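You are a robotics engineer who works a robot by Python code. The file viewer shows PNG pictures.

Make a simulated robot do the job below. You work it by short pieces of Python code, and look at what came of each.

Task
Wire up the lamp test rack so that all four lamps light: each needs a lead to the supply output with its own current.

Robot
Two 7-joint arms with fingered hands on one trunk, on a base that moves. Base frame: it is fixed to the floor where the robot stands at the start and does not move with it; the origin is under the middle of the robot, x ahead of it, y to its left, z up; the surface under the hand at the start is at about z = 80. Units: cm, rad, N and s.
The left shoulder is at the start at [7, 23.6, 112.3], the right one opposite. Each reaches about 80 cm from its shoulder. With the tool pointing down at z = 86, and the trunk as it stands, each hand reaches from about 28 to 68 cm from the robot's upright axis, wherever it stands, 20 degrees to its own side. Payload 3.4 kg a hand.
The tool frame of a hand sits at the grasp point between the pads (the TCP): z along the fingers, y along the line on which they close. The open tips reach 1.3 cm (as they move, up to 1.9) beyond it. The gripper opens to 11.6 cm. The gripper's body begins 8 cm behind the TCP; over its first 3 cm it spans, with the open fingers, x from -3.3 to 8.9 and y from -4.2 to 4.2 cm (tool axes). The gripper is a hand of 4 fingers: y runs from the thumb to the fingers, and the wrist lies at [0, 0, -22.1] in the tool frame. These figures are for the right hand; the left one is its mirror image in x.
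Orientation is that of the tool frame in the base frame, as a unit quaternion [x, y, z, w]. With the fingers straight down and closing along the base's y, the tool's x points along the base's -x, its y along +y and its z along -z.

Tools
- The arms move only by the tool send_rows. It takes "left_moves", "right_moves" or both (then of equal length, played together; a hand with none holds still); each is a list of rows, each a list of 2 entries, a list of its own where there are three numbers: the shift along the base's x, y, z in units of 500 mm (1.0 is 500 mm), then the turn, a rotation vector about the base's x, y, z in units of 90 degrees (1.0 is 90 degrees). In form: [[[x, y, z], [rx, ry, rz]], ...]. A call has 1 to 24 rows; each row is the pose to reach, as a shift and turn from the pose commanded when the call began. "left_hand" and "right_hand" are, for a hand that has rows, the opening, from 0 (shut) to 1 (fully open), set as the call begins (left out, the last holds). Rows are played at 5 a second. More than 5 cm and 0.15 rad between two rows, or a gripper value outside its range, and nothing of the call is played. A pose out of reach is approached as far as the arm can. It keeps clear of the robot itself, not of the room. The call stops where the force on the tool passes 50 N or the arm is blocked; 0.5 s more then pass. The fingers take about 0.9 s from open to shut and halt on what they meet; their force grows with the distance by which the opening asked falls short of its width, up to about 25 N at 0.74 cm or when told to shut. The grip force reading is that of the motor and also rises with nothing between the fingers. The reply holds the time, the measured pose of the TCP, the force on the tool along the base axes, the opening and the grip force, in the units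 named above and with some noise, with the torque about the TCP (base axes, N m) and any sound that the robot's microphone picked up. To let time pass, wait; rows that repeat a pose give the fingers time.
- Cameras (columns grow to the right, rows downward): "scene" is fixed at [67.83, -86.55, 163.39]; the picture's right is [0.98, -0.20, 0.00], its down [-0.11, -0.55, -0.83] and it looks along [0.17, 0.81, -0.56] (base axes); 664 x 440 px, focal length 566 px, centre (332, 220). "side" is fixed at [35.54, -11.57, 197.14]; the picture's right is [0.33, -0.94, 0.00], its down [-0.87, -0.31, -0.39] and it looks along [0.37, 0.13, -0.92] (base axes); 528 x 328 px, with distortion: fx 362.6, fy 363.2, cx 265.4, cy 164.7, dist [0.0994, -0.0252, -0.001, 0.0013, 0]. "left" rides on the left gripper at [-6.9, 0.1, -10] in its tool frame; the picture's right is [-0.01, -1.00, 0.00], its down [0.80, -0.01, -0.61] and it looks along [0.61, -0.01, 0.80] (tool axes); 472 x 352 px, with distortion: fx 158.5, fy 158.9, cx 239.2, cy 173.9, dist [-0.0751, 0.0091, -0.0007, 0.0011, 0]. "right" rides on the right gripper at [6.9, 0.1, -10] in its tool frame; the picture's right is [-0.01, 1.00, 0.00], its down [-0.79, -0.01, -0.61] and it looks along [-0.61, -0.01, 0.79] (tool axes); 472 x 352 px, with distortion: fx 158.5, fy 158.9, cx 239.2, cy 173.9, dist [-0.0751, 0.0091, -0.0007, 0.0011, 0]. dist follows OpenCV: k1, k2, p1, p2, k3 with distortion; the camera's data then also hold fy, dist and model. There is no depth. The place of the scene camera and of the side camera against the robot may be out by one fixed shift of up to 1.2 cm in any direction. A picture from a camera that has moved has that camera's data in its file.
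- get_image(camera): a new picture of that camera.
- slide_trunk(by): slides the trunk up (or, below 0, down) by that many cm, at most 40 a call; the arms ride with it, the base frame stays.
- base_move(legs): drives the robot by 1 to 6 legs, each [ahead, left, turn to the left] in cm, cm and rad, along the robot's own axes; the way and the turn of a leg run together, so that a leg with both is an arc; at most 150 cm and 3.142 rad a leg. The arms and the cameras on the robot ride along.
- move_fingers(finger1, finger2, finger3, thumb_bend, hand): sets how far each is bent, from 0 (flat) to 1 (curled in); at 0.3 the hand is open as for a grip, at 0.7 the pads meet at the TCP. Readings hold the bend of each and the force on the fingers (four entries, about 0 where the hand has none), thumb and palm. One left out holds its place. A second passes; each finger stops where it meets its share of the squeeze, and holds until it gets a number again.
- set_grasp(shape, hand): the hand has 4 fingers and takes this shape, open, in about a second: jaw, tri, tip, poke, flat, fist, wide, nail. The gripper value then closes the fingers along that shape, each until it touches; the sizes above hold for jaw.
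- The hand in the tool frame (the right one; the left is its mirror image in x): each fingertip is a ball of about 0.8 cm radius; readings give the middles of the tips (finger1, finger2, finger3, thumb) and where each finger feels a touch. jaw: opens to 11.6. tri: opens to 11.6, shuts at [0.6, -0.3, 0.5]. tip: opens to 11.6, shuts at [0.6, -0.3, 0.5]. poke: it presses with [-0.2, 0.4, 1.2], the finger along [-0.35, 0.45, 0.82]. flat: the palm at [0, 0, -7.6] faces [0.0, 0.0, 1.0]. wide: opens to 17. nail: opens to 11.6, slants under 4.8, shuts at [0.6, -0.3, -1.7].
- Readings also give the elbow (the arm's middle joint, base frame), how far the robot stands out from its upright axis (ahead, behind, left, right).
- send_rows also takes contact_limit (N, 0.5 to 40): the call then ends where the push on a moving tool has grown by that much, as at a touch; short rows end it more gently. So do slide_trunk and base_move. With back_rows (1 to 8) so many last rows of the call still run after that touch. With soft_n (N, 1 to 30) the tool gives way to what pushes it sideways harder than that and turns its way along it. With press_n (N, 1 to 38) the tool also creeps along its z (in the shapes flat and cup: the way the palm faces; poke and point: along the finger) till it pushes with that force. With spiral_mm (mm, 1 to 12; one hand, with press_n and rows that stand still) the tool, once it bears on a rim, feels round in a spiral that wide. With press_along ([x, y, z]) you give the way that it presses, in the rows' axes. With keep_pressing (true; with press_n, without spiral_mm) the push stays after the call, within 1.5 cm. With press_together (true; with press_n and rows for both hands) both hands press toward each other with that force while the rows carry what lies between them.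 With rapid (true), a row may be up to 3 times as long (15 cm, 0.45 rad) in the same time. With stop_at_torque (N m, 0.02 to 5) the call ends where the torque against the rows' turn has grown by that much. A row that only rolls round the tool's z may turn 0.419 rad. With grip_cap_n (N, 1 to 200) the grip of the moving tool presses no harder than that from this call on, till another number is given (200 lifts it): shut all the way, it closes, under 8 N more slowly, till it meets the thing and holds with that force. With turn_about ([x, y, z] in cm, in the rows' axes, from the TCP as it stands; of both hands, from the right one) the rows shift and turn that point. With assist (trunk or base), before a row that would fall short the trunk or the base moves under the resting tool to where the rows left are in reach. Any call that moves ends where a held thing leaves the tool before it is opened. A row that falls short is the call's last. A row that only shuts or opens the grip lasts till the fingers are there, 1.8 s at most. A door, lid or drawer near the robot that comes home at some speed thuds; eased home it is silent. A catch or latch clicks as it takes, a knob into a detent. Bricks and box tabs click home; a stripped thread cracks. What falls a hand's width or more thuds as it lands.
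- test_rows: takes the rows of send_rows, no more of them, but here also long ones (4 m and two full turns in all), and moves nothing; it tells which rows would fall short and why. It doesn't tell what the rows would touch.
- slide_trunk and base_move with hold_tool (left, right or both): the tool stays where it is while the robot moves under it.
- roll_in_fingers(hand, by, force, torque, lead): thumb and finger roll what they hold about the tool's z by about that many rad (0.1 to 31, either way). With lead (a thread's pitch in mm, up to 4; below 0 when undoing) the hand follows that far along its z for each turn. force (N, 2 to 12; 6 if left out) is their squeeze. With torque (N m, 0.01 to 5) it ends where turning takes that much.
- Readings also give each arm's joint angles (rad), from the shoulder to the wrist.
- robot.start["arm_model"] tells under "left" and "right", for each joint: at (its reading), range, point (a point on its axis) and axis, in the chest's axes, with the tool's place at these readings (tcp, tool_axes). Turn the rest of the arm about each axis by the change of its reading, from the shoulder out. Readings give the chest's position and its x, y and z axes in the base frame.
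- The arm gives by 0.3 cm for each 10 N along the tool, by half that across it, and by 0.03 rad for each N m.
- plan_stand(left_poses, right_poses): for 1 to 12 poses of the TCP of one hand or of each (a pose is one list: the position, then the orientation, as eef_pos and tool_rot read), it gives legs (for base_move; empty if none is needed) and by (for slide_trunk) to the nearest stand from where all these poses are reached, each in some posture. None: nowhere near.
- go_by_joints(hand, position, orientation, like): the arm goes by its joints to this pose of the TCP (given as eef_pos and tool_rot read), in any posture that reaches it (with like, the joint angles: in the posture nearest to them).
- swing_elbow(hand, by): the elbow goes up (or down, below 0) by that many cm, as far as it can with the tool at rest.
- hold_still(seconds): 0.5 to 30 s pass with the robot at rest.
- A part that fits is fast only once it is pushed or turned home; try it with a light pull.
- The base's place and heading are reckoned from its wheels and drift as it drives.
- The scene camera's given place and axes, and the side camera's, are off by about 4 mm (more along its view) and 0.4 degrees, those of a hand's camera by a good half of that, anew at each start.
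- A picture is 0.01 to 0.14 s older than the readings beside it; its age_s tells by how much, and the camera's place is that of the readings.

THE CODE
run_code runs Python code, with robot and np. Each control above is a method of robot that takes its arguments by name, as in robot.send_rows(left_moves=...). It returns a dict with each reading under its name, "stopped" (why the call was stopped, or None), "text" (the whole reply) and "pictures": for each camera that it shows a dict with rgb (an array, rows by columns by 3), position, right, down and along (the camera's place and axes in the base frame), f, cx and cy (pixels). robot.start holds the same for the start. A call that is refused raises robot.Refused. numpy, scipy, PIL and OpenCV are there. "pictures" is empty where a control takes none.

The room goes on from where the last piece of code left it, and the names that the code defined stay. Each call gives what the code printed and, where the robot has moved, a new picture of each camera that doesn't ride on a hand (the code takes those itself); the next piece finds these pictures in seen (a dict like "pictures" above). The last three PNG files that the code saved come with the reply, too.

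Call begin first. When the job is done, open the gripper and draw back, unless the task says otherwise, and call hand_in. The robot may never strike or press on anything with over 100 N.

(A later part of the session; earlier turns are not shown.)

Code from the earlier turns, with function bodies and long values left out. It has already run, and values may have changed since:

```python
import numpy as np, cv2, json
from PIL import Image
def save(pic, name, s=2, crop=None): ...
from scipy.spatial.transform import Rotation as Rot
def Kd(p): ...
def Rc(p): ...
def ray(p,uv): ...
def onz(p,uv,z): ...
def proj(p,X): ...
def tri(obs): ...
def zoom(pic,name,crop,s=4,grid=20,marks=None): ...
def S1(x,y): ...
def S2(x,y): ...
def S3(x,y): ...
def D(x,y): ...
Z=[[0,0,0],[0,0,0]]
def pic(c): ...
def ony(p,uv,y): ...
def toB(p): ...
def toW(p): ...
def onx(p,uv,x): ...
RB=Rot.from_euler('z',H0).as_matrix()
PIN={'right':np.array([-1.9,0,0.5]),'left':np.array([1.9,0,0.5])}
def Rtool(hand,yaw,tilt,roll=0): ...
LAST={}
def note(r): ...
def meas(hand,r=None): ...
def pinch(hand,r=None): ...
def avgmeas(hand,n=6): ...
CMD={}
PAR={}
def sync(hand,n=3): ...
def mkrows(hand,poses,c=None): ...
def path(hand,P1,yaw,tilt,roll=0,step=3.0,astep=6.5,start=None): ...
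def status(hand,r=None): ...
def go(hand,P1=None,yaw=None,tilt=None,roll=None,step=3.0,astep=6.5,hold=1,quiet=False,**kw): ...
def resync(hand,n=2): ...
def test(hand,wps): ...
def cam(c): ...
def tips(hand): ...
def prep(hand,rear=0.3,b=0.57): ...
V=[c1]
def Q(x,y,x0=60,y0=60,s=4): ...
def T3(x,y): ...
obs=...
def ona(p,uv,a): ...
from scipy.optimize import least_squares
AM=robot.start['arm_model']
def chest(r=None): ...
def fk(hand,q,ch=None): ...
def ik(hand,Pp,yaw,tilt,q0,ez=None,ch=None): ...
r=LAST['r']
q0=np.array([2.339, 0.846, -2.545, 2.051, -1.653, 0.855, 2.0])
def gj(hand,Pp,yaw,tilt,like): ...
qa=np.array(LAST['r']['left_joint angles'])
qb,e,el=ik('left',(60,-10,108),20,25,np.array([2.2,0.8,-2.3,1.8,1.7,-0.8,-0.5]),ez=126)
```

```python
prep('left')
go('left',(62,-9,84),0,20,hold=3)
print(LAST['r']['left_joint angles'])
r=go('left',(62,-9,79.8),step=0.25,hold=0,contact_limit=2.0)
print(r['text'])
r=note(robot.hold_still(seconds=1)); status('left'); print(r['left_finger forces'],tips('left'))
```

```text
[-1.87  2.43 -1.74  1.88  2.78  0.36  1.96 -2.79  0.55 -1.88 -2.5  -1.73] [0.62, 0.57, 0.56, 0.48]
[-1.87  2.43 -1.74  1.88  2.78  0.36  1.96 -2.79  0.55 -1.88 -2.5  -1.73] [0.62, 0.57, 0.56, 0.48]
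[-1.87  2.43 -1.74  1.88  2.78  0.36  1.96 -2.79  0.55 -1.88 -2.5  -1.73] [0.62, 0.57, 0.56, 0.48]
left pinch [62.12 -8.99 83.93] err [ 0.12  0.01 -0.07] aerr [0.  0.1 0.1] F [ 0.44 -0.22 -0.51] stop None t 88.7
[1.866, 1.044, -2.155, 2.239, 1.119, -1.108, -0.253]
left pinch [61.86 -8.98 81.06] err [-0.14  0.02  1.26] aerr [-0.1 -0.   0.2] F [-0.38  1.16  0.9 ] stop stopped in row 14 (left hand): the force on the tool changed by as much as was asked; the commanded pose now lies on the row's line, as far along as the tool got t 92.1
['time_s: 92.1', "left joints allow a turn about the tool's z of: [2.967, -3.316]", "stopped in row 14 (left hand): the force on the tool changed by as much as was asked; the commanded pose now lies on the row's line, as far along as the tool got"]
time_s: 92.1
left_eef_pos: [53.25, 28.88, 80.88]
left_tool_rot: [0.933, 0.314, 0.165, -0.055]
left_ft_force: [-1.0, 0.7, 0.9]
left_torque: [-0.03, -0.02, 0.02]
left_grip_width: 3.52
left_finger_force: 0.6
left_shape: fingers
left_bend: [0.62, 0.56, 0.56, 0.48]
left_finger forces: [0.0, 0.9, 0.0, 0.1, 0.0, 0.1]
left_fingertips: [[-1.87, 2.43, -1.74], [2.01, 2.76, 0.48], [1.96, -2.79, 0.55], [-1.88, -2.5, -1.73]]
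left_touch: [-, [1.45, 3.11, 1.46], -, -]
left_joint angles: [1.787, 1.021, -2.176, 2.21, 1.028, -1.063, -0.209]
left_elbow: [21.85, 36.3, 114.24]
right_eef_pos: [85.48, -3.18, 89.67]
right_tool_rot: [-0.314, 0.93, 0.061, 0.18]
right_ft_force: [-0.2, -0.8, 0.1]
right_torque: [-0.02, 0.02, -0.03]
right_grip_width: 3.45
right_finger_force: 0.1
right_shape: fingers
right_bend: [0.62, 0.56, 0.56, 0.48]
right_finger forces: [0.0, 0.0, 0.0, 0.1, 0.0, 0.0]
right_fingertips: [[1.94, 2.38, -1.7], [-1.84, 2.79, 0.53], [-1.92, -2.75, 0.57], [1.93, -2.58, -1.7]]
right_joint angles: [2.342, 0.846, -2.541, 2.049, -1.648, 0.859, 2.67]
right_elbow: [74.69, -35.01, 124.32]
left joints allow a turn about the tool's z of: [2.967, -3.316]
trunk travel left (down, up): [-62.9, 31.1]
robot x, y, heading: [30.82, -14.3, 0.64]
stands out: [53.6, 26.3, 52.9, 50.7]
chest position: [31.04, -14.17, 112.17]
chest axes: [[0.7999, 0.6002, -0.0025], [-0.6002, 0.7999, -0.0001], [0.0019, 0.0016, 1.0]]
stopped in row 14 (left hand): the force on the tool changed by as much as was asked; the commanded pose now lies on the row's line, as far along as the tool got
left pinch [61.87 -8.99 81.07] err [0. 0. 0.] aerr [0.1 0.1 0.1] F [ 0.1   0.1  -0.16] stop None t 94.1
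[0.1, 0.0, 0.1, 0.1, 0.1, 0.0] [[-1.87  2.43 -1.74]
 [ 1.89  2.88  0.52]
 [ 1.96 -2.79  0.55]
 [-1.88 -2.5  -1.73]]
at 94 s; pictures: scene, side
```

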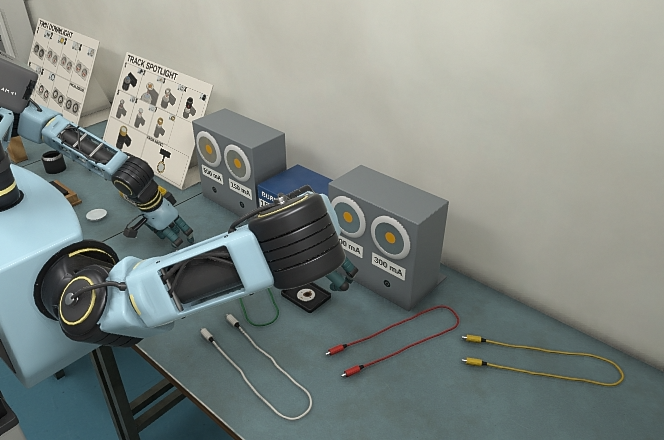

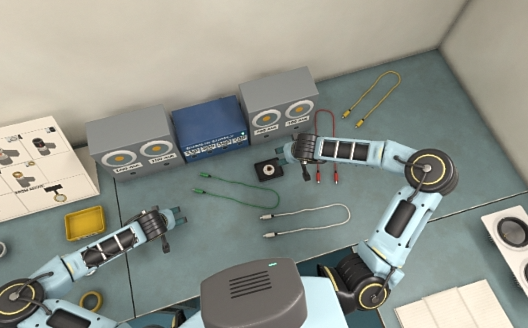

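```python
def cam(c,n=4):
    ps=[pic(c) for i in range(n)]
    p=dict(ps[-1])
    p['rgb']=np.mean([q['rgb'] for q in ps],0).round().astype(np.uint8)
    p['position']=toB(np.mean([q['position'] for q in ps],0))
    R=Rot.from_matrix(np.array([Rc(q).T for q in ps])).mean().as_matrix()
    R=RB.T@R
    p['right'],p['down'],p['along']=R[:,0],R[:,1],R[:,2]
    return p
go('left',(62,-9,86),0,20,0)
VL=[]
for p in [(71,-3,86),(71,-14,86),(71,-23.3,86),(64,-14,91)]:
    go('left',p,0,20,0,hold=4); VL.append(cam('left'))
print(LAST['r']['left_joint angles'])
ims=[zoom(v,None,(40,110,440,240),3) for v in VL]
Image.fromarray(np.vstack(ims[:2])).save('a.png');Image.fromarray(np.vstack(ims[2:])).save('b.png')
```

```text
left pinch [62.05 -9.1  85.86] err [ 0.05 -0.08 -0.14] aerr [-0.1  0.  -0.4] F [-0.78 -0.04 -0.1 ] stop None t 95.1
left pinch [71.34 -3.13 85.74] err [ 0.34 -0.12 -0.26] aerr [ 0.  -0.  -0.3] F [0.7  0.31 0.01] stop None t 96.8
left pinch [ 71.15 -14.08  85.96] err [ 0.15 -0.07 -0.04] aerr [ 0.  -0.  -0.3] F [ 0.22 -0.45 -0.08] stop None t 98.4
left pinch [ 71.15 -23.49  85.92] err [ 0.15 -0.18 -0.08] aerr [ 0.  -0.  -0.3] F [ 0.08 -0.6  -0.22] stop None t 100.1
left pinch [ 64.37 -14.15  91.01] err [ 0.37 -0.14  0.01] aerr [ 0.  -0.  -0.3] F [-0.81  0.76  0.43] stop None t 102.0
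[1.974, 0.859, -2.016, 2.154, 1.367, -1.213, -0.251]
at 102 s; pictures: scene, side, a.png, b.png
```

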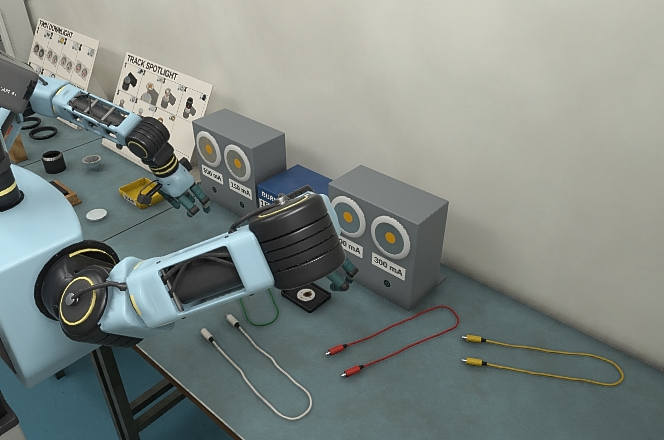

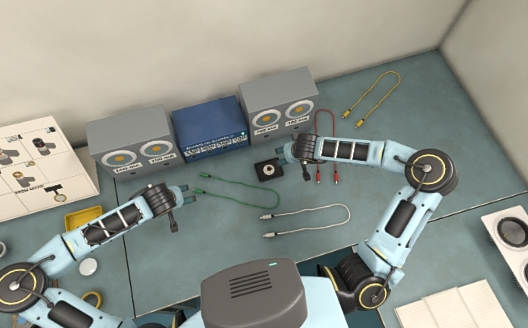

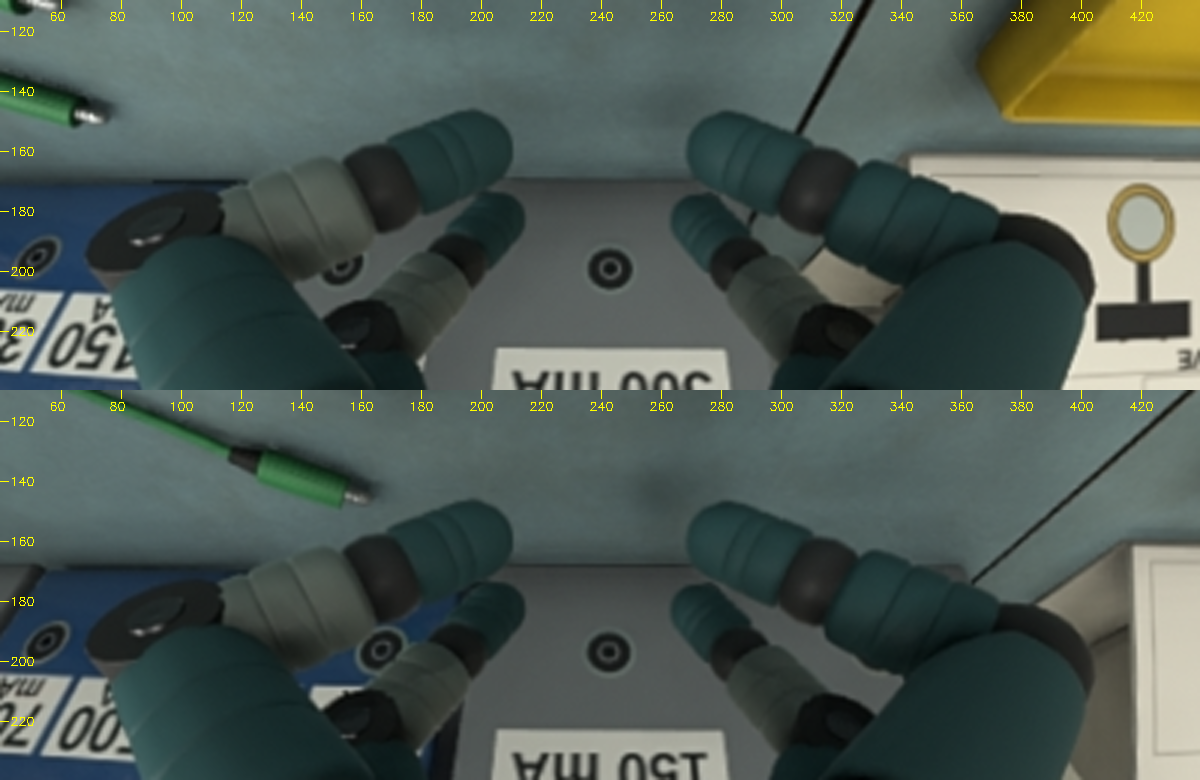

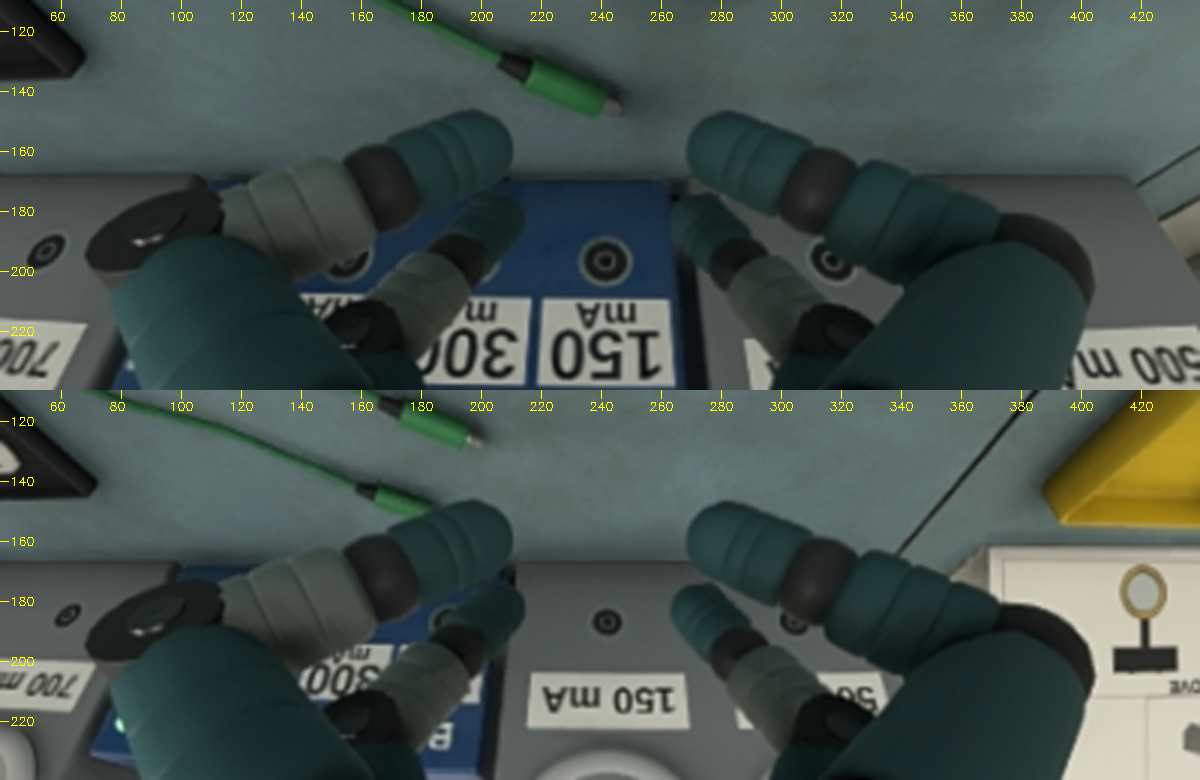

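```python
from scipy.ndimage import map_coordinates, gaussian_filter
from scipy.optimize import minimize
def samp(im,uv): return map_coordinates(im,[uv[:,1],uv[:,0]],order=1,mode='nearest')
def sockpix(v,X0,search=0.7,R=1.05):
    # centre by rotational symmetry on the panel plane through X0
    g=v['rgb'].astype(float).mean(2)
    rr=np.arange(0.08,R,0.06); th=np.linspace(0,2*np.pi,28,endpoint=False)
    off=np.stack([np.zeros((len(rr),len(th))),np.outer(rr,np.cos(th)),np.outer(rr,np.sin(th))],-1).reshape(-1,3)
    def sc(d):
        s=samp(g,proj(v,X0+np.array([0,d[0],d[1]])+off)).reshape(len(rr),-1)
        return s.var(1).mean()/(s.var()+1e-6)+(0 if s[5:9].mean()<s[-3:].mean()+5 else 1)
    gs=np.arange(-search,search+.01,0.1)
    b=min([(sc((x,y)),x,y) for x in gs for y in gs])
    m=minimize(sc,b[1:],method='Nelder-Mead',options=dict(xatol=0.003,initial_simplex=np.array(b[1:])+np.array([[0,0],[.05,0],[0,.05]])))
    X=X0+np.array([0,*m.x]); return proj(v,X)[0],X,round(m.fun,2)
SK={'L500':-3.0,'L150':-13.8,'S150':-23.2,'S300':-28.6,'S500':-33.9,'S700':-39.2,'L700':-48.5,'L300':-59.4}
for k,vs in {'L500':[VL[0]],'L150':[VL[1],VL[3]],'S150':[VL[2],VL[1]],'S300':[VL[0],V[0],V[1],V[3]],'S500':[V[0]],'S700':[VL[1],V[0],V[2]],'L700':[VL[2],VL[3]]}.items():
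    o=[]
    for v in vs:
        uv,X,s=sockpix(v,np.array([77.0,SK[k],84.2])); print(k,uv,X,s); o.append((v,uv))
    if len(o)>1: print('  ->',*tri(o))
```

```text
L500 [242.92 199.01] [77.   -2.64 84.67] 0.02
L150 [242.46 196.8 ] [ 77.   -13.7   84.64] 0.02
L150 [242.   186.87] [ 77.   -13.6   84.64] 0.03
  -> [ 77.02 -13.65  84.64] [array([0.4, 0. ]), array([-0.3, -0. ])]
S150 [241.33 196.49] [ 77.   -23.14  84.81] 0.03
S150 [166.64 196.06] [ 77.   -23.11  84.64] 0.08
  -> [ 77.08 -23.14  84.69] [array([-0. , -0.6]), array([-0. ,  0.6])]
S300 [ 51.85 195.22] [ 77.   -28.44  84.7 ] 0.08
S300 [276.72 178.43] [ 77.   -28.65  84.33] 0.04
S300 [228.73 179.09] [ 77.   -28.56  84.35] 0.03
S300 [392.67 174.84] [ 77.   -29.13  84.16] 0.3
  -> [ 77.21 -28.7   84.27] [array([ 1.6, -2.2]), array([-0.5,  0.3]), array([-0.8,  0.2]), array([1.6, 1.2])]
S500 [249.62 178.69] [ 77.   -33.95  84.34] 0.06
S700 [ 54.87 193.42] [ 77.   -39.27  84.65] 0.06
S700 [222.38 178.98] [ 77.   -39.26  84.37] 0.06
S700 [244.02 177.14] [ 77.   -39.3   84.26] 0.04
  -> [ 76.91 -39.27  84.48] [array([ 0. , -1.4]), array([-0.1,  0.2]), array([0.2, 1. ])]
L700 [ 54.93 193.27] [ 77.   -48.55  84.87] 0.04
L700 [ 62.24 184.64] [ 77.   -48.46  84.69] 0.1
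  -> [ 74.45 -44.94  86.03] [array([0.1, 0.1]), array([-0.1, -0. ])]
at 102 s; pictures: none, as the robot has not moved
```

```python
go('left',(66.2,-21.5,86),58,20,0,hold=3)
A1=cam('left')
go('left',(66.2,-21.5,83.5),58,20,0,hold=3)
A2=cam('left')
print(LAST['r']['left_joint angles'])
def ortho(v,c,z,half=5,res=0.025):
    n=int(2*half/res); aa=c[0]+half-(np.arange(n)+.5)*res; ll=c[1]+half-(np.arange(n)+.5)*res
    A,L=np.meshgrid(aa,ll,indexing='ij'); X=np.stack([A,L,np.full_like(A,z)],-1).reshape(-1,3)
    uv=proj(v,X).reshape(n,n,2).astype(np.float32)
    im=cv2.remap(v['rgb'],uv[...,0],uv[...,1],cv2.INTER_CUBIC)
    st=1 if half<=6 else 5
    for a in range(int(np.ceil(c[0]-half)),int(c[0]+half)+1):
        if a%st: continue
        y=int((c[0]+half-a)/res); cv2.line(im,(0,y),(6,y),(255,255,0)); cv2.putText(im,str(a),(8,y+4),0,.35,(255,255,0))
    for l in range(int(np.ceil(c[1]-half)),int(c[1]+half)+1):
        if l%st: continue
        x=int((c[1]+half-l)/res); cv2.line(im,(x,0),(x,6),(255,255,0)); cv2.putText(im,str(l),(x-12,16),0,.35,(255,255,0))
    return im
Image.fromarray(np.hstack([ortho(v,(66.2,-21.5),80.75,4,0.02) for v in (A1,A2,VL[1])])).save('a.png')
Image.fromarray(np.hstack([zoom(v,None,(160,80,320,220),4) for v in (A1,A2)])).save('b.png')
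```

```text
left pinch [ 66.23 -21.57  85.82] err [ 0.02 -0.07 -0.18] aerr [ 0.1  0.2 -0.3] F [ 0.26 -0.01  0.04] stop None t 104.9
left pinch [ 66.2  -21.51  83.3 ] err [-0.01 -0.01 -0.2 ] aerr [ 0.1  0.2 -0.3] F [ 0.55 -0.19 -0.53] stop None t 105.8
[1.717, 0.218, -1.986, 1.559, 1.468, -1.433, 0.787]
at 106 s; pictures: scene, side, a.png, b.png
```

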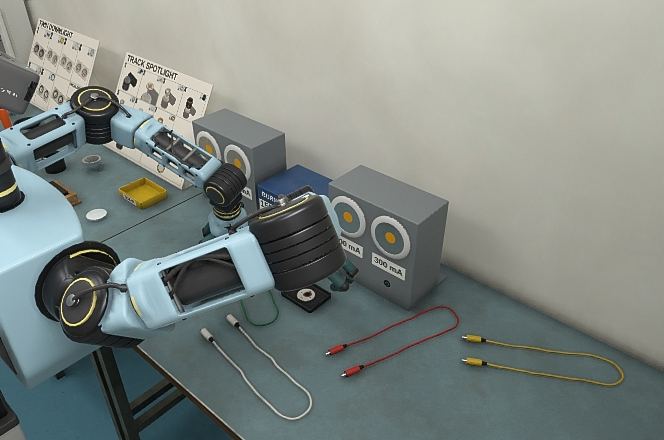

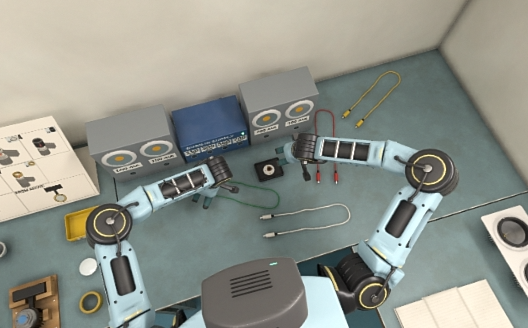

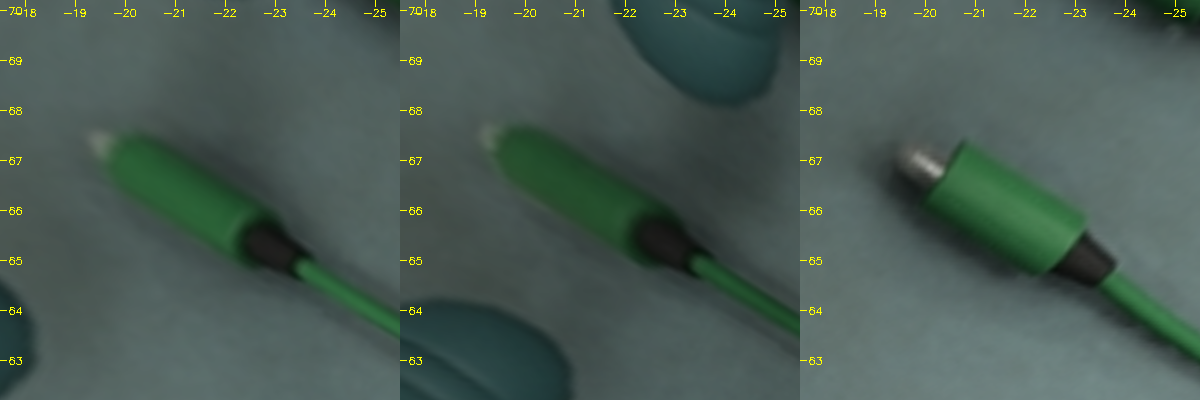

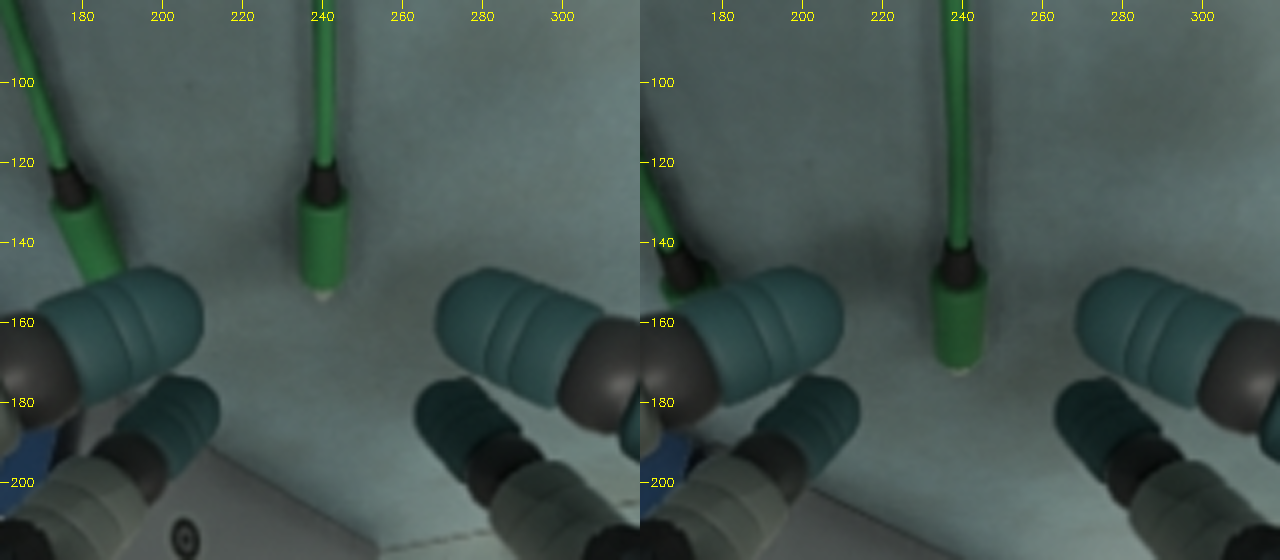

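```python
PG=dict(rb=0.62,Lb=2.7,Lr=1.0,rr0=0.45,rr1=0.3,Lt=1.0,rt=0.275,rc=0.22)
def dirv(yaw,pitch=0):
    y,p=np.radians(yaw),np.radians(pitch); return np.array([np.cos(y)*np.cos(p),np.sin(y)*np.cos(p),np.sin(p)])
TH=np.linspace(0,2*np.pi,24,endpoint=False)
def ring(c,d,r):
    e1=np.cross(d,[0,0,1.]);e1/=np.linalg.norm(e1);e2=np.cross(d,e1)
    return c+r*(np.outer(np.cos(TH),e1)+np.outer(np.sin(TH),e2))
def hull(v,c0,r0,c1,r1,d):
    uv=proj(v,np.vstack([ring(c0,d,r0),ring(c1,d,r1)])).astype(np.float32)
    return cv2.convexHull(uv)[:,0].astype(float)
def parts(v,C,d,g=None):
    g=g or PG; a=C-d*g['Lb']/2;b=C+d*g['Lb']/2
    return dict(bar=hull(v,a,g['rb'],b,g['rb'],d),rel=hull(v,a,g['rr0'],a-d*g['Lr'],g['rr1'],d),tip=hull(v,b,g['rt'],b+d*g['Lt'],g['rt'],d),
      cab=hull(v,a-d*g['Lr'],g['rc'],a-d*(g['Lr']+1.5),g['rc'],d),face=cv2.convexHull(proj(v,ring(a,d,g['rb'])).astype(np.float32))[:,0].astype(float))
def sdf(H,XY):
    E=np.roll(H,-1,0)-H; L=np.linalg.norm(E,axis=1); k=L>1e-6; N=np.stack([E[:,1],-E[:,0]],1)[k]/L[k,None]; Hk=H[k]
    if ((H.mean(0)-Hk)*N).sum(1).mean()>0: N=-N
    return (XY@N.T-(Hk*N).sum(1)).max(1)
def soft(H,XY,s=0.55): return 1/(1+np.exp(np.clip(sdf(H,XY)/s,-30,30)))
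def feat(im,col):
    im=im.astype(float);R,G,B=im[...,0],im[...,1],im[...,2]
    if col=='green': return G-0.75*B-0.3*R
    if col=='red': return R-0.5*G-0.5*B
    if col=='yellow': return 0.5*R+0.5*G-B
    if col=='white': return R
def fitplug(views,col,C0,yaw0,pitch0=0,free=('a','l','yaw'),pad=3,prior=None):
    x0=dict(a=C0[0],l=C0[1],z=C0[2],yaw=yaw0,pitch=pitch0,**PG)
    def mk(x):
        q=dict(x0);q.update(zip(free,x));return np.array([q['a'],q['l'],q['z']]),dirv(q['yaw'],q['pitch']),q
    x=np.array([x0[k] for k in free],float)
    for it,(pd,s) in enumerate([(pad+4,1.0),(pad,0.5),(pad,0.5)]):
        C,d,q=mk(x); data=[]
        for v in views:
            pr=parts(v,C,d,q); al=np.vstack([pr['bar'],pr['rel']])
            lo=np.maximum(np.floor(al.min(0)-pd),0).astype(int);hi=np.minimum(np.ceil(al.max(0)+pd).astype(int),np.array(v['rgb'].shape[1::-1])-1)
            X,Y=np.meshgrid(np.arange(lo[0],hi[0]+1),np.arange(lo[1],hi[1]+1));XY=np.stack([X.ravel(),Y.ravel()],1)
            k=np.minimum(sdf(pr['bar'],XY),sdf(pr['rel'],XY))<pd; XY=XY[k]
            f=feat(v['rgb'],col)[XY[:,1],XY[:,0]]
            inb=(sdf(pr['bar'],XY)<-1)&(sdf(pr['rel'],XY)>1); out=(sdf(pr['bar'],XY)>1)&(sdf(pr['cab'],XY)>1)
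            fb=np.percentile(f[inb],35 if it else 60);f0=np.percentile(f[out],50)
            data.append((v,XY.astype(float),np.clip((f-f0)/(fb-f0),0,1)))
        def res(x):
            C,d,q=mk(x);o=[]
            for v,XY,f in data:
                pr=parts(v,C,d,q); b=soft(pr['bar'],XY,s);rl=soft(pr['rel'],XY,s);cb=soft(pr['cab'],XY,s)
                behind=(C-d*q['Lb']/2-v['position'])@d>0
                if behind: m=b*(1-rl); m=m*(1-cb)+cb
                else: m=b+(1-b)*cb*(1-rl)
                o.append(m-f)
            if prior: o.append(np.array([(q[k]-m)/sg for k,(m,sg) in prior.items()]))
            return np.concatenate(o)
        sol=least_squares(res,x,x_scale=[10 if k in('yaw','pitch') else 0.3 for k in free],diff_step=None,loss='soft_l1',f_scale=0.4);x=sol.x
    C,d,q=mk(x); print({k:round(float(q[k]),2) for k in free},'rms',round(float(np.sqrt(np.mean(sol.fun**2))),3))
    return C,q['yaw'],q['pitch'],q
def overlay(v,C,yaw,pitch=0,g=None,half=28,s=8,marks=None):
    c=proj(v,C)[0]; x0,y0=int(c[0]-half),int(c[1]-half)
    big=cv2.copyMakeBorder(v['rgb'],100,100,100,100,cv2.BORDER_CONSTANT)
    im=big[y0+100:y0+100+2*half,x0+100:x0+100+2*half].astype(float); im=np.clip(im*min(2.0,235/np.percentile(im,99)),0,255).astype(np.uint8)
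    im=cv2.resize(im,None,fx=s,fy=s,interpolation=cv2.INTER_CUBIC)
    for k,H in parts(v,C,dirv(yaw,pitch),g).items():
        if k in('cab','face'): continue
        cv2.polylines(im,[((H-[x0,y0]+.5)*s).astype(np.int32)],True,(255,0,255),1)
    for m in (marks if marks is not None else []):
        u=(proj(v,m)[0]-[x0,y0]+.5)*s; cv2.drawMarker(im,(int(u[0]),int(u[1])),(255,255,0),cv2.MARKER_CROSS,11,1)
    return im
vs=[A1,A2,VL[1],VL[2],VL[3]]
C,yw,pt,q=fitplug(vs,'green',(66.05,-21.6,80.7),58,free=('a','l','z','yaw','pitch','rb','Lb','Lr','rr0','rr1'))
Image.fromarray(np.hstack([overlay(v,C,yw,pt,q,s=6) for v in vs])).save('a.png')
```

```text
{'a': 66.04, 'l': -21.56, 'z': 80.79, 'yaw': 58.07, 'pitch': 1.77, 'rb': 0.59, 'Lb': 2.71, 'Lr': 1.01, 'rr0': 0.46, 'rr1': 0.39} rms 0.122
at 106 s; pictures: a.png
```

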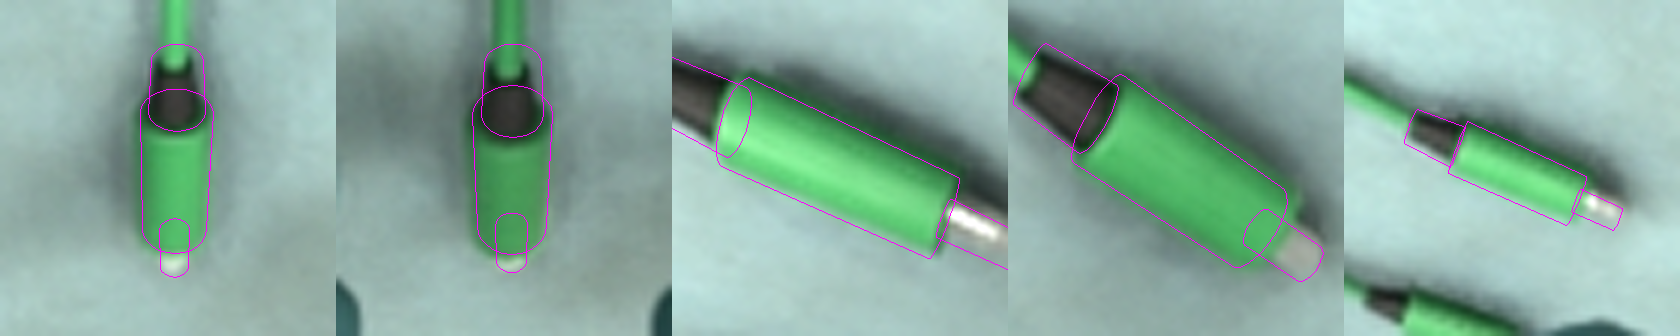

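```python
PG.update(rb=0.6,Lb=2.7,Lr=1.0,rr0=0.46,rr1=0.33)
def fing(hand,b,wait=1.0):
    note(robot.move_fingers(hand=hand,finger2=b,finger3=b))
    if wait: note(robot.hold_still(seconds=wait))
    fstat(hand)
def fstat(hand):
    r=LAST['r']; print('tips',tips(hand)[1:3].ravel(),'bend',r[hand+'_bend'],'ff',r[hand+'_finger forces'],'touch',r.get(hand+'_touch'),'F',toB(r.get(hand+'_mean force',r[hand+'_ft_force'])))
fing('left',0.63)
tgt=np.array([65.99,-21.64,82.0])
go('left',tgt,58,20,0,hold=3)
r=go('left',(tgt[0],tgt[1],80.6),step=0.12,hold=0,contact_limit=2.0); fstat('left')
B1=cam('left',2)
fing('left',0.8,1.5); status('left')
B2=cam('left',2)
Image.fromarray(np.hstack([zoom(v,None,(190,130,290,230),6) for v in (B1,B2)])).save('b.png')
```

```text
tips [ 1.86  1.9   0.58  1.9  -1.96  0.55] bend [0.62, 0.63, 0.63, 0.48] ff [0.1, 0.0, 0.1, 0.0, 0.1, 0.1] touch None F [-0.17 -0.05  0.04]
left pinch [ 65.98 -21.5   81.9 ] err [-0.02  0.15 -0.1 ] aerr [ 0.1  0.2 -0.3] F [ 0.03 -0.13 -0.44] stop None t 108.6
left pinch [ 66.19 -21.75  81.09] err [ 0.19 -0.11  0.49] aerr [ 0.1  0.2 -0.3] F [-0.22  0.04 -0.2 ] stop stopped in row 11 (left hand): the force on the tool changed by as much as was asked; the commanded pose now lies on the row's line, as far along as the tool got t 111.3
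['time_s: 111.3', "left joints allow a turn about the tool's z of: [3.665, -2.269]", "stopped in row 11 (left hand): the force on the tool changed by as much as was asked; the commanded pose now lies on the row's line, as far along as the tool got"]
tips [ 1.86  1.9   0.58  1.9  -1.73  0.48] bend [0.62, 0.63, 0.63, 0.48] ff [0.0, 1.3, 0.1, 0.0, 0.0, 0.1] touch [None, [1.34, 1.96, 1.4], None, None] F [ 0.22 -0.64  1.49]
tips [ 1.96  0.76  0.06  1.85 -1.18  0.39] bend [0.62, 0.71, 0.67, 0.48] ff [0.0, 6.4, 6.6, 0.0, 0.0, 0.0] touch [None, [1.85, 0.38, 0.43], [1.81, -0.67, 0.64], None] F [ 0.26 -0.05  0.5 ]
left pinch [ 66.16 -21.57  80.92] err [ 0.    0.02 -0.03] aerr [-0.   0.1  0. ] F [ 0.26 -0.05  0.5 ] stop None t 114.8
at 115 s; pictures: scene, side, b.png
```

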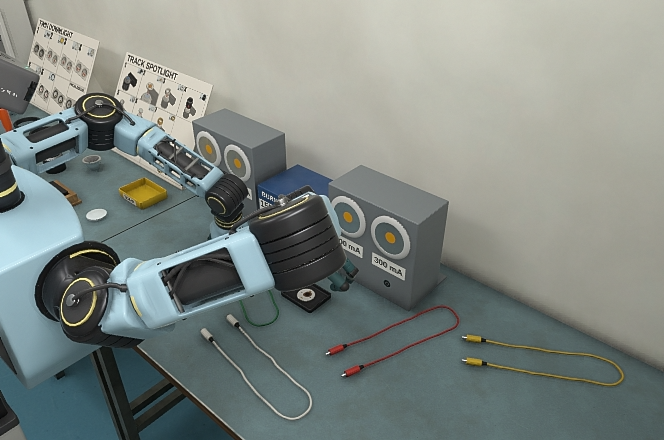

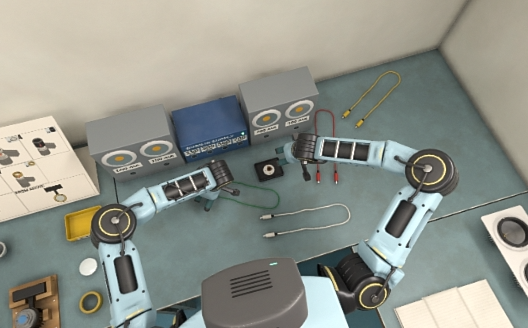

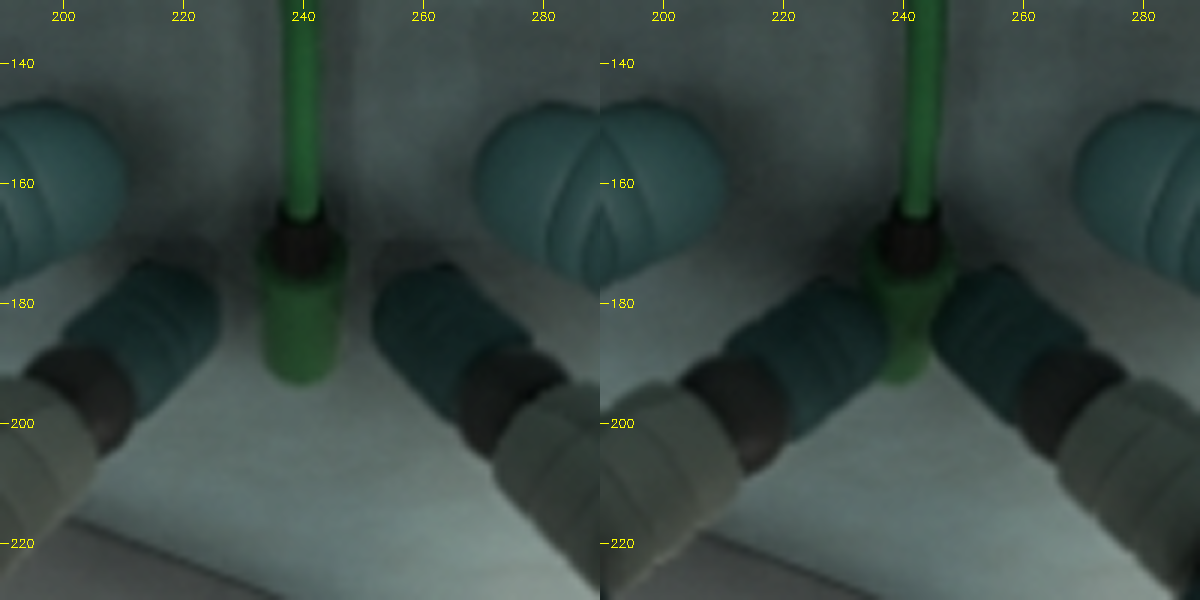

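```python
fing('left',0.63,1.0)
B1=cam('left',3)
C,yw,pt,q=fitplug([B1],'green',(66.04,-21.56,80.79),58)
status('left')
fing('left',0.70,1.5); status('left')
B2=cam('left',3)
Image.fromarray(np.hstack([overlay(B1,C,yw,0,half=36),overlay(B2,C,yw,0,half=36)])).save('b.png')
```

```text
tips [ 1.9   1.8   0.5   1.93 -1.8   0.4 ] bend [0.62, 0.63, 0.63, 0.48] ff [0.0, 0.9, 0.1, 0.0, 0.0, 0.1] touch [None, [1.43, 1.92, 1.4], None, None] F [-0.08 -0.45  1.21]
{'a': 66.05, 'l': -21.55, 'yaw': 56.94} rms 0.155
left pinch [ 66.17 -21.6   80.98] err [ 0.01 -0.01  0.03] aerr [ 0.  0. -0.] F [-0.08 -0.45  1.21] stop None t 117.1
tips [ 1.91  0.79  0.42  1.82 -1.59  0.65] bend [0.62, 0.7, 0.64, 0.48] ff [0.0, 3.1, 4.5, 0.1, 0.0, 0.0] touch [None, [1.75, 0.25, 0.72], [1.63, -1.25, 1.31], None] F [ 0.22 -0.24  2.98]
left pinch [ 66.13 -21.65  81.15] err [-0.03 -0.05  0.19] aerr [0.2 0.2 0. ] F [ 0.22 -0.24  2.98] stop None t 120.5
at 121 s; pictures: scene, side, b.png
```

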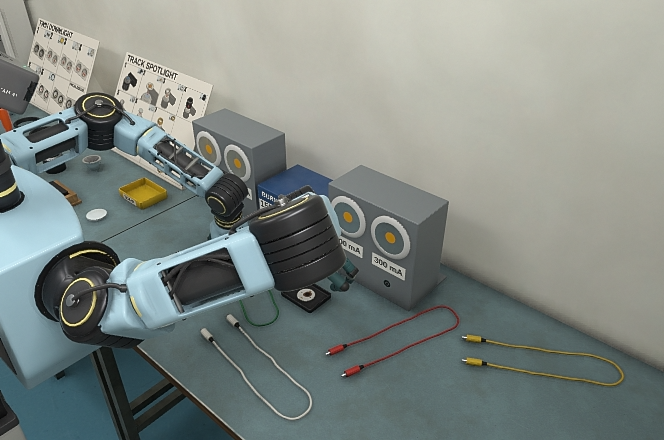

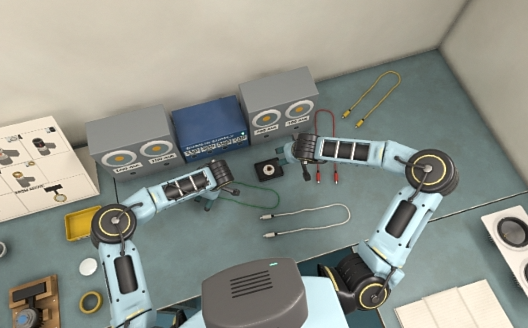

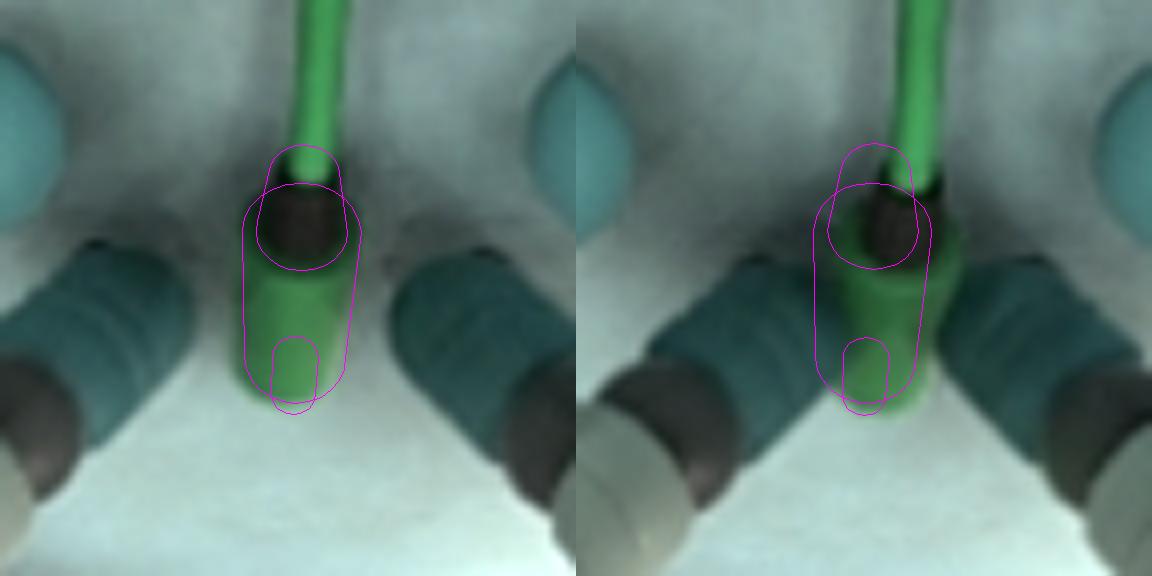

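```python
fing('left',0.635,0.5)
go('left',PAR['left'][0]+[0,0,0.12],hold=3); fstat('left')
B1=cam('left',3)
C,yw,pt,q=fitplug([B1],'green',(66.04,-21.56,80.79),58)
def mpinch(hand,n=3):
    p,R=avgmeas(hand,n); return p+R@PIN[hand],R
m,R=mpinch('left'); print(m, 'plug in tool rel pinch',R.T@(C-m))
```

```text
tips [ 1.94  1.7   0.59  1.89 -1.84  0.59] bend [0.62, 0.64, 0.62, 0.48] ff [0.0, 2.7, 0.0, 0.0, 0.0, 0.1] touch [None, [1.47, 1.83, 1.46], None, None] F [ 0.4  -0.05  2.53]
left pinch [ 66.13 -21.6   81.14] err [-0.02 -0.01  0.07] aerr [-0.  -0.   0.1] F [-0.46  0.29  2.21] stop None t 123.8
tips [ 1.86  1.92  0.52  1.91 -1.63  0.63] bend [0.62, 0.62, 0.63, 0.48] ff [0.1, 0.1, 0.6, 0.0, 0.1, 0.0] touch [None, None, [1.35, -1.91, 1.49], None] F [-0.46  0.29  2.21]
{'a': 65.92, 'l': -21.46, 'yaw': 57.24} rms 0.152
[ 66.13 -21.6   81.15] plug in tool rel pinch [-0.12 -0.26  0.34]
at 125 s; pictures: scene, side
```

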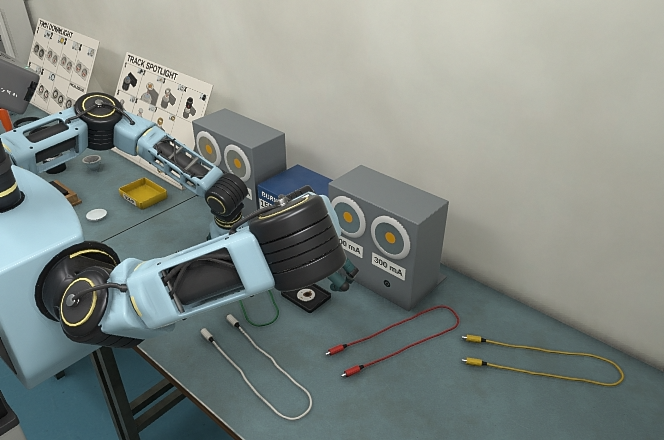

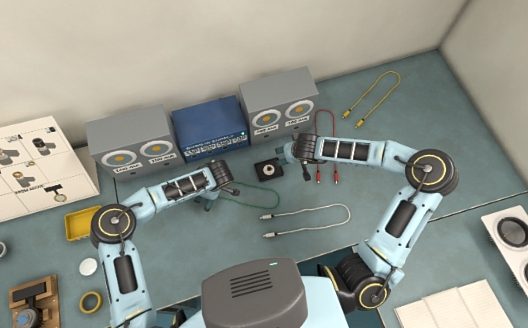

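```python
d=R@np.array([0,-0.22,0])+[0,0,0.06]
go('left',PAR['left'][0]+d,hold=3); fstat('left')
for b in (0.66,0.68,0.70,0.72):
    fing('left',b,0.5)
B2=cam('left',3)
m,R=mpinch('left'); print(m)
Image.fromarray(np.hstack([overlay(B2,C,yw,0,half=36)])).save('b.png')
```

```text
left pinch [ 65.89 -21.56  81.18] err [-0.09 -0.09  0.05] aerr [-0.  -0.   0.1] F [0.33 0.22 0.05] stop None t 126.3
tips [ 1.89  1.79  0.5   1.9  -1.82  0.47] bend [0.62, 0.63, 0.63, 0.48] ff [0.1, 0.0, 0.1, 0.0, 0.1, 0.1] touch None F [0.33 0.22 0.05]
tips [ 1.87  1.4   0.51  1.88 -1.36  0.5 ] bend [0.62, 0.66, 0.66, 0.48] ff [0.0, 0.0, 0.0, 0.0, 0.0, 0.0] touch None F [0.14 0.13 0.5 ]
tips [ 1.84  1.22  0.51  1.87 -1.08  0.47] bend [0.62, 0.67, 0.68, 0.48] ff [0.0, 3.1, 3.4, 0.1, 0.1, 0.1] touch [None, [1.82, 0.59, 0.74], [1.78, -0.51, 0.76], None] F [ 0.03 -0.14  0.81]
tips [ 1.94  1.11  0.7   1.86 -1.    0.61] bend [0.62, 0.67, 0.68, 0.48] ff [0.0, 7.4, 7.2, 0.0, 0.0, 0.0] touch [None, [1.84, 0.58, 0.87], [1.76, -0.52, 0.9], None] F [-0.33 -0.63  4.27]
tips [ 1.95  1.23  0.64  1.88 -1.09  0.42] bend [0.62, 0.67, 0.68, 0.48] ff [0.0, 3.4, 2.7, 0.0, 0.1, 0.1] touch [None, [1.76, 0.56, 0.76], [1.66, -0.51, 0.73], None] F [ 0.67 -0.47  1.54]
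[ 65.81 -21.66  81.3 ]
at 134 s; pictures: scene, side, b.png
```

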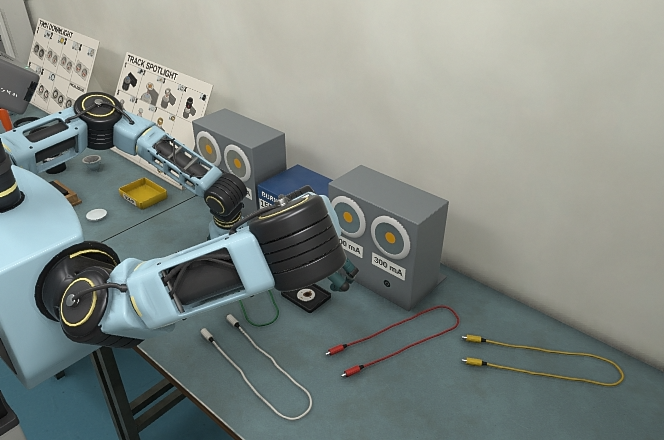

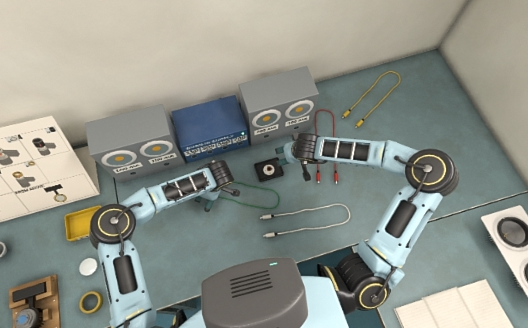

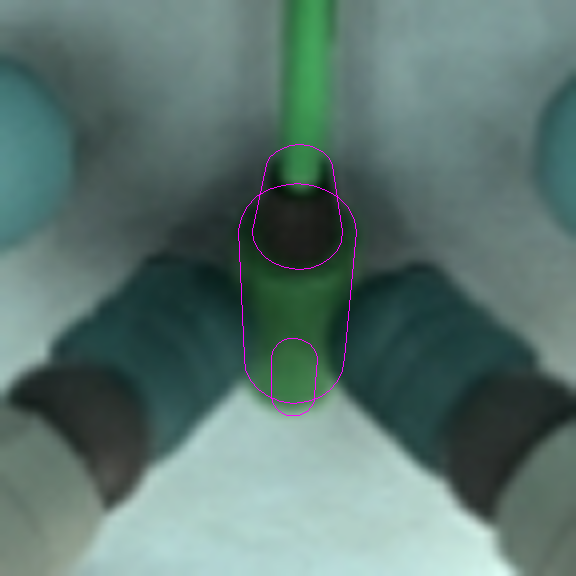

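```python
go('left',PAR['left'][0]+[0,0,2.0],step=0.4,hold=3); fstat('left')
note(robot.hold_still(seconds=2)); fstat('left')
B3=cam('left',3)
fing('left',0.70,1.0)
note(robot.hold_still(seconds=2)); fstat('left')
B4=cam('left',3)
Image.fromarray(np.hstack([zoom(v,None,(190,130,290,230),6) for v in (B3,B4)])).save('b.png')
```

```text
left pinch [ 66.09 -21.51  83.26] err [ 0.11 -0.04  0.13] aerr [-0.   0.1  0.1] F [-0.78  0.8   0.7 ] stop stopped in row 7 (left hand): the held thing left the tool; the commanded pose is now the measured one t 135.3
['time_s: 135.3', "left joints allow a turn about the tool's z of: [3.665, -2.269]", 'stopped in row 7 (left hand): the held thing left the tool; the commanded pose is now the measured one']
tips [ 1.95  0.81  0.42  1.92 -0.74  0.29] bend [0.62, 0.7, 0.71, 0.48] ff [0.1, 0.1, 0.1, 0.0, 0.1, 0.0] touch None F [-0.24  0.13  0.03]
tips [ 1.95  0.81  0.42  1.92 -0.74  0.29] bend [0.62, 0.7, 0.71, 0.48] ff [0.1, 0.1, 0.0, 0.0, 0.1, 0.0] touch None F [ 0.15 -0.    0.09]
tips [ 1.89  0.9   0.53  1.93 -0.86  0.42] bend [0.62, 0.7, 0.7, 0.48] ff [0.1, 0.0, 0.0, 0.0, 0.1, 0.0] touch None F [-0.19  0.08 -0.05]
tips [ 1.89  0.9   0.53  1.93 -0.86  0.42] bend [0.62, 0.7, 0.7, 0.48] ff [0.0, 0.0, 0.0, 0.0, 0.0, 0.0] touch None F [-0.07  0.05 -0.17]
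at 142 s; pictures: scene, side, b.png
```

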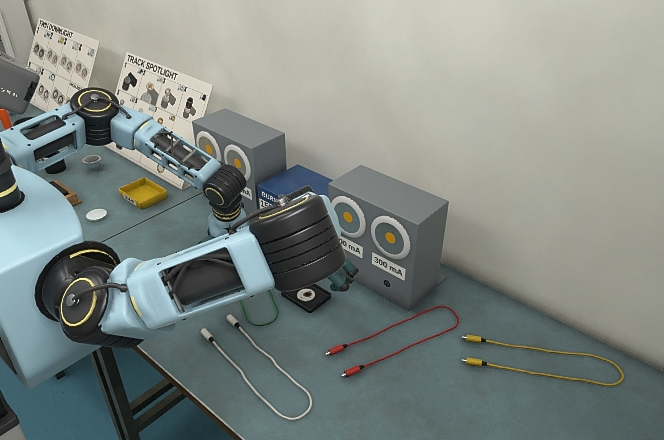

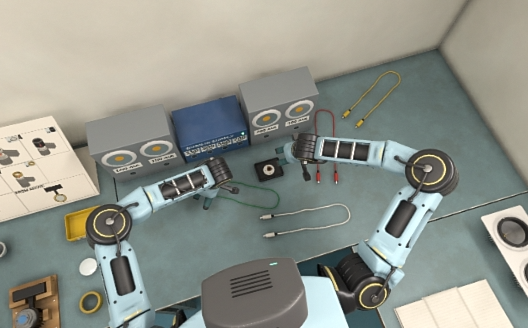

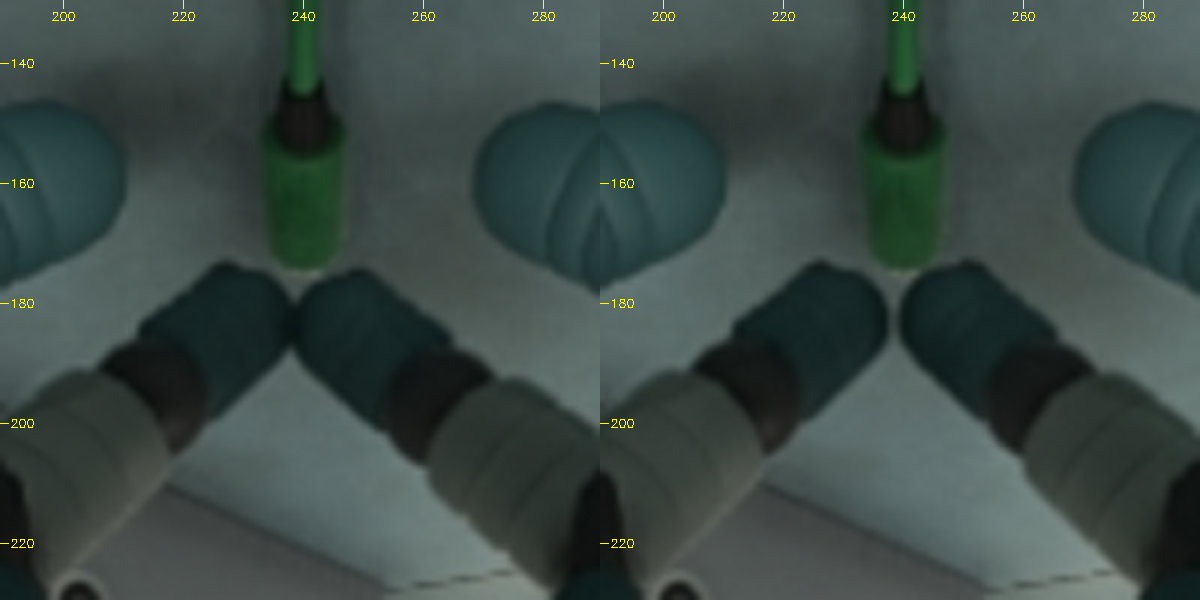

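```python
def setpin(hand,z,x=None):
    old=PIN[hand].copy(); PIN[hand]=np.array([old[0] if x is None else x,0,z])
    p,R=CMD[hand]; PAR[hand]=(p+R@PIN[hand],)+tuple(PAR[hand][1:])
B3=cam('left',3)
C,yw,pt,q=fitplug([B3],'green',(65.92,-21.46,80.79),57)
go('left',PAR['left'][0]+[0,0,2],yw,0,0)
note(robot.set_grasp(shape='nail',hand='left'))
note(robot.send_rows(left_moves=[Z]*5,left_hand=0.2)); print(tips('left'))
setpin('left',-1.7)
h=dirv(yw)
go('left',C-h*0.3+[0,0,1.6],yw,0,0,hold=3)
print(LAST['r']['left_joint angles'])
test('right',[((68,-50,90),40,22),((66,-42,87),75,35)])
B4=cam('left',3)
save(B4,'a.png',2)
```

```text
{'a': 65.87, 'l': -21.46, 'yaw': 56.59} rms 0.253
left pinch [ 65.98 -21.6   85.19] err [-0.1  -0.08 -0.04] aerr [-0.3 -0.2  0.1] F [ 0.64 -0.48 -0.1 ] stop None t 143.6
[[-1.86  2.01 -1.85]
 [ 1.88  1.84 -1.7 ]
 [ 1.89 -2.   -1.77]
 [-1.88 -2.   -1.75]]
left pinch [ 65.74 -21.72  82.45] err [ 0.05 -0.02  0.07] aerr [-0.3 -0.2  0.2] F [ 0.53 -0.38 -0.73] stop None t 148.1
[1.607, 0.405, -1.89, 1.538, 1.613, -1.26, 0.545]
4 every row is in reach
right fingertips at the last pose, as now bent (base frame): [[77.6, 1.4, 86.5], [75.6, 5.3, 86.9], [80.8, 7.4, 86.9], [82.1, 3.2, 86.5]]
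at 148 s; pictures: scene, side, a.png
```

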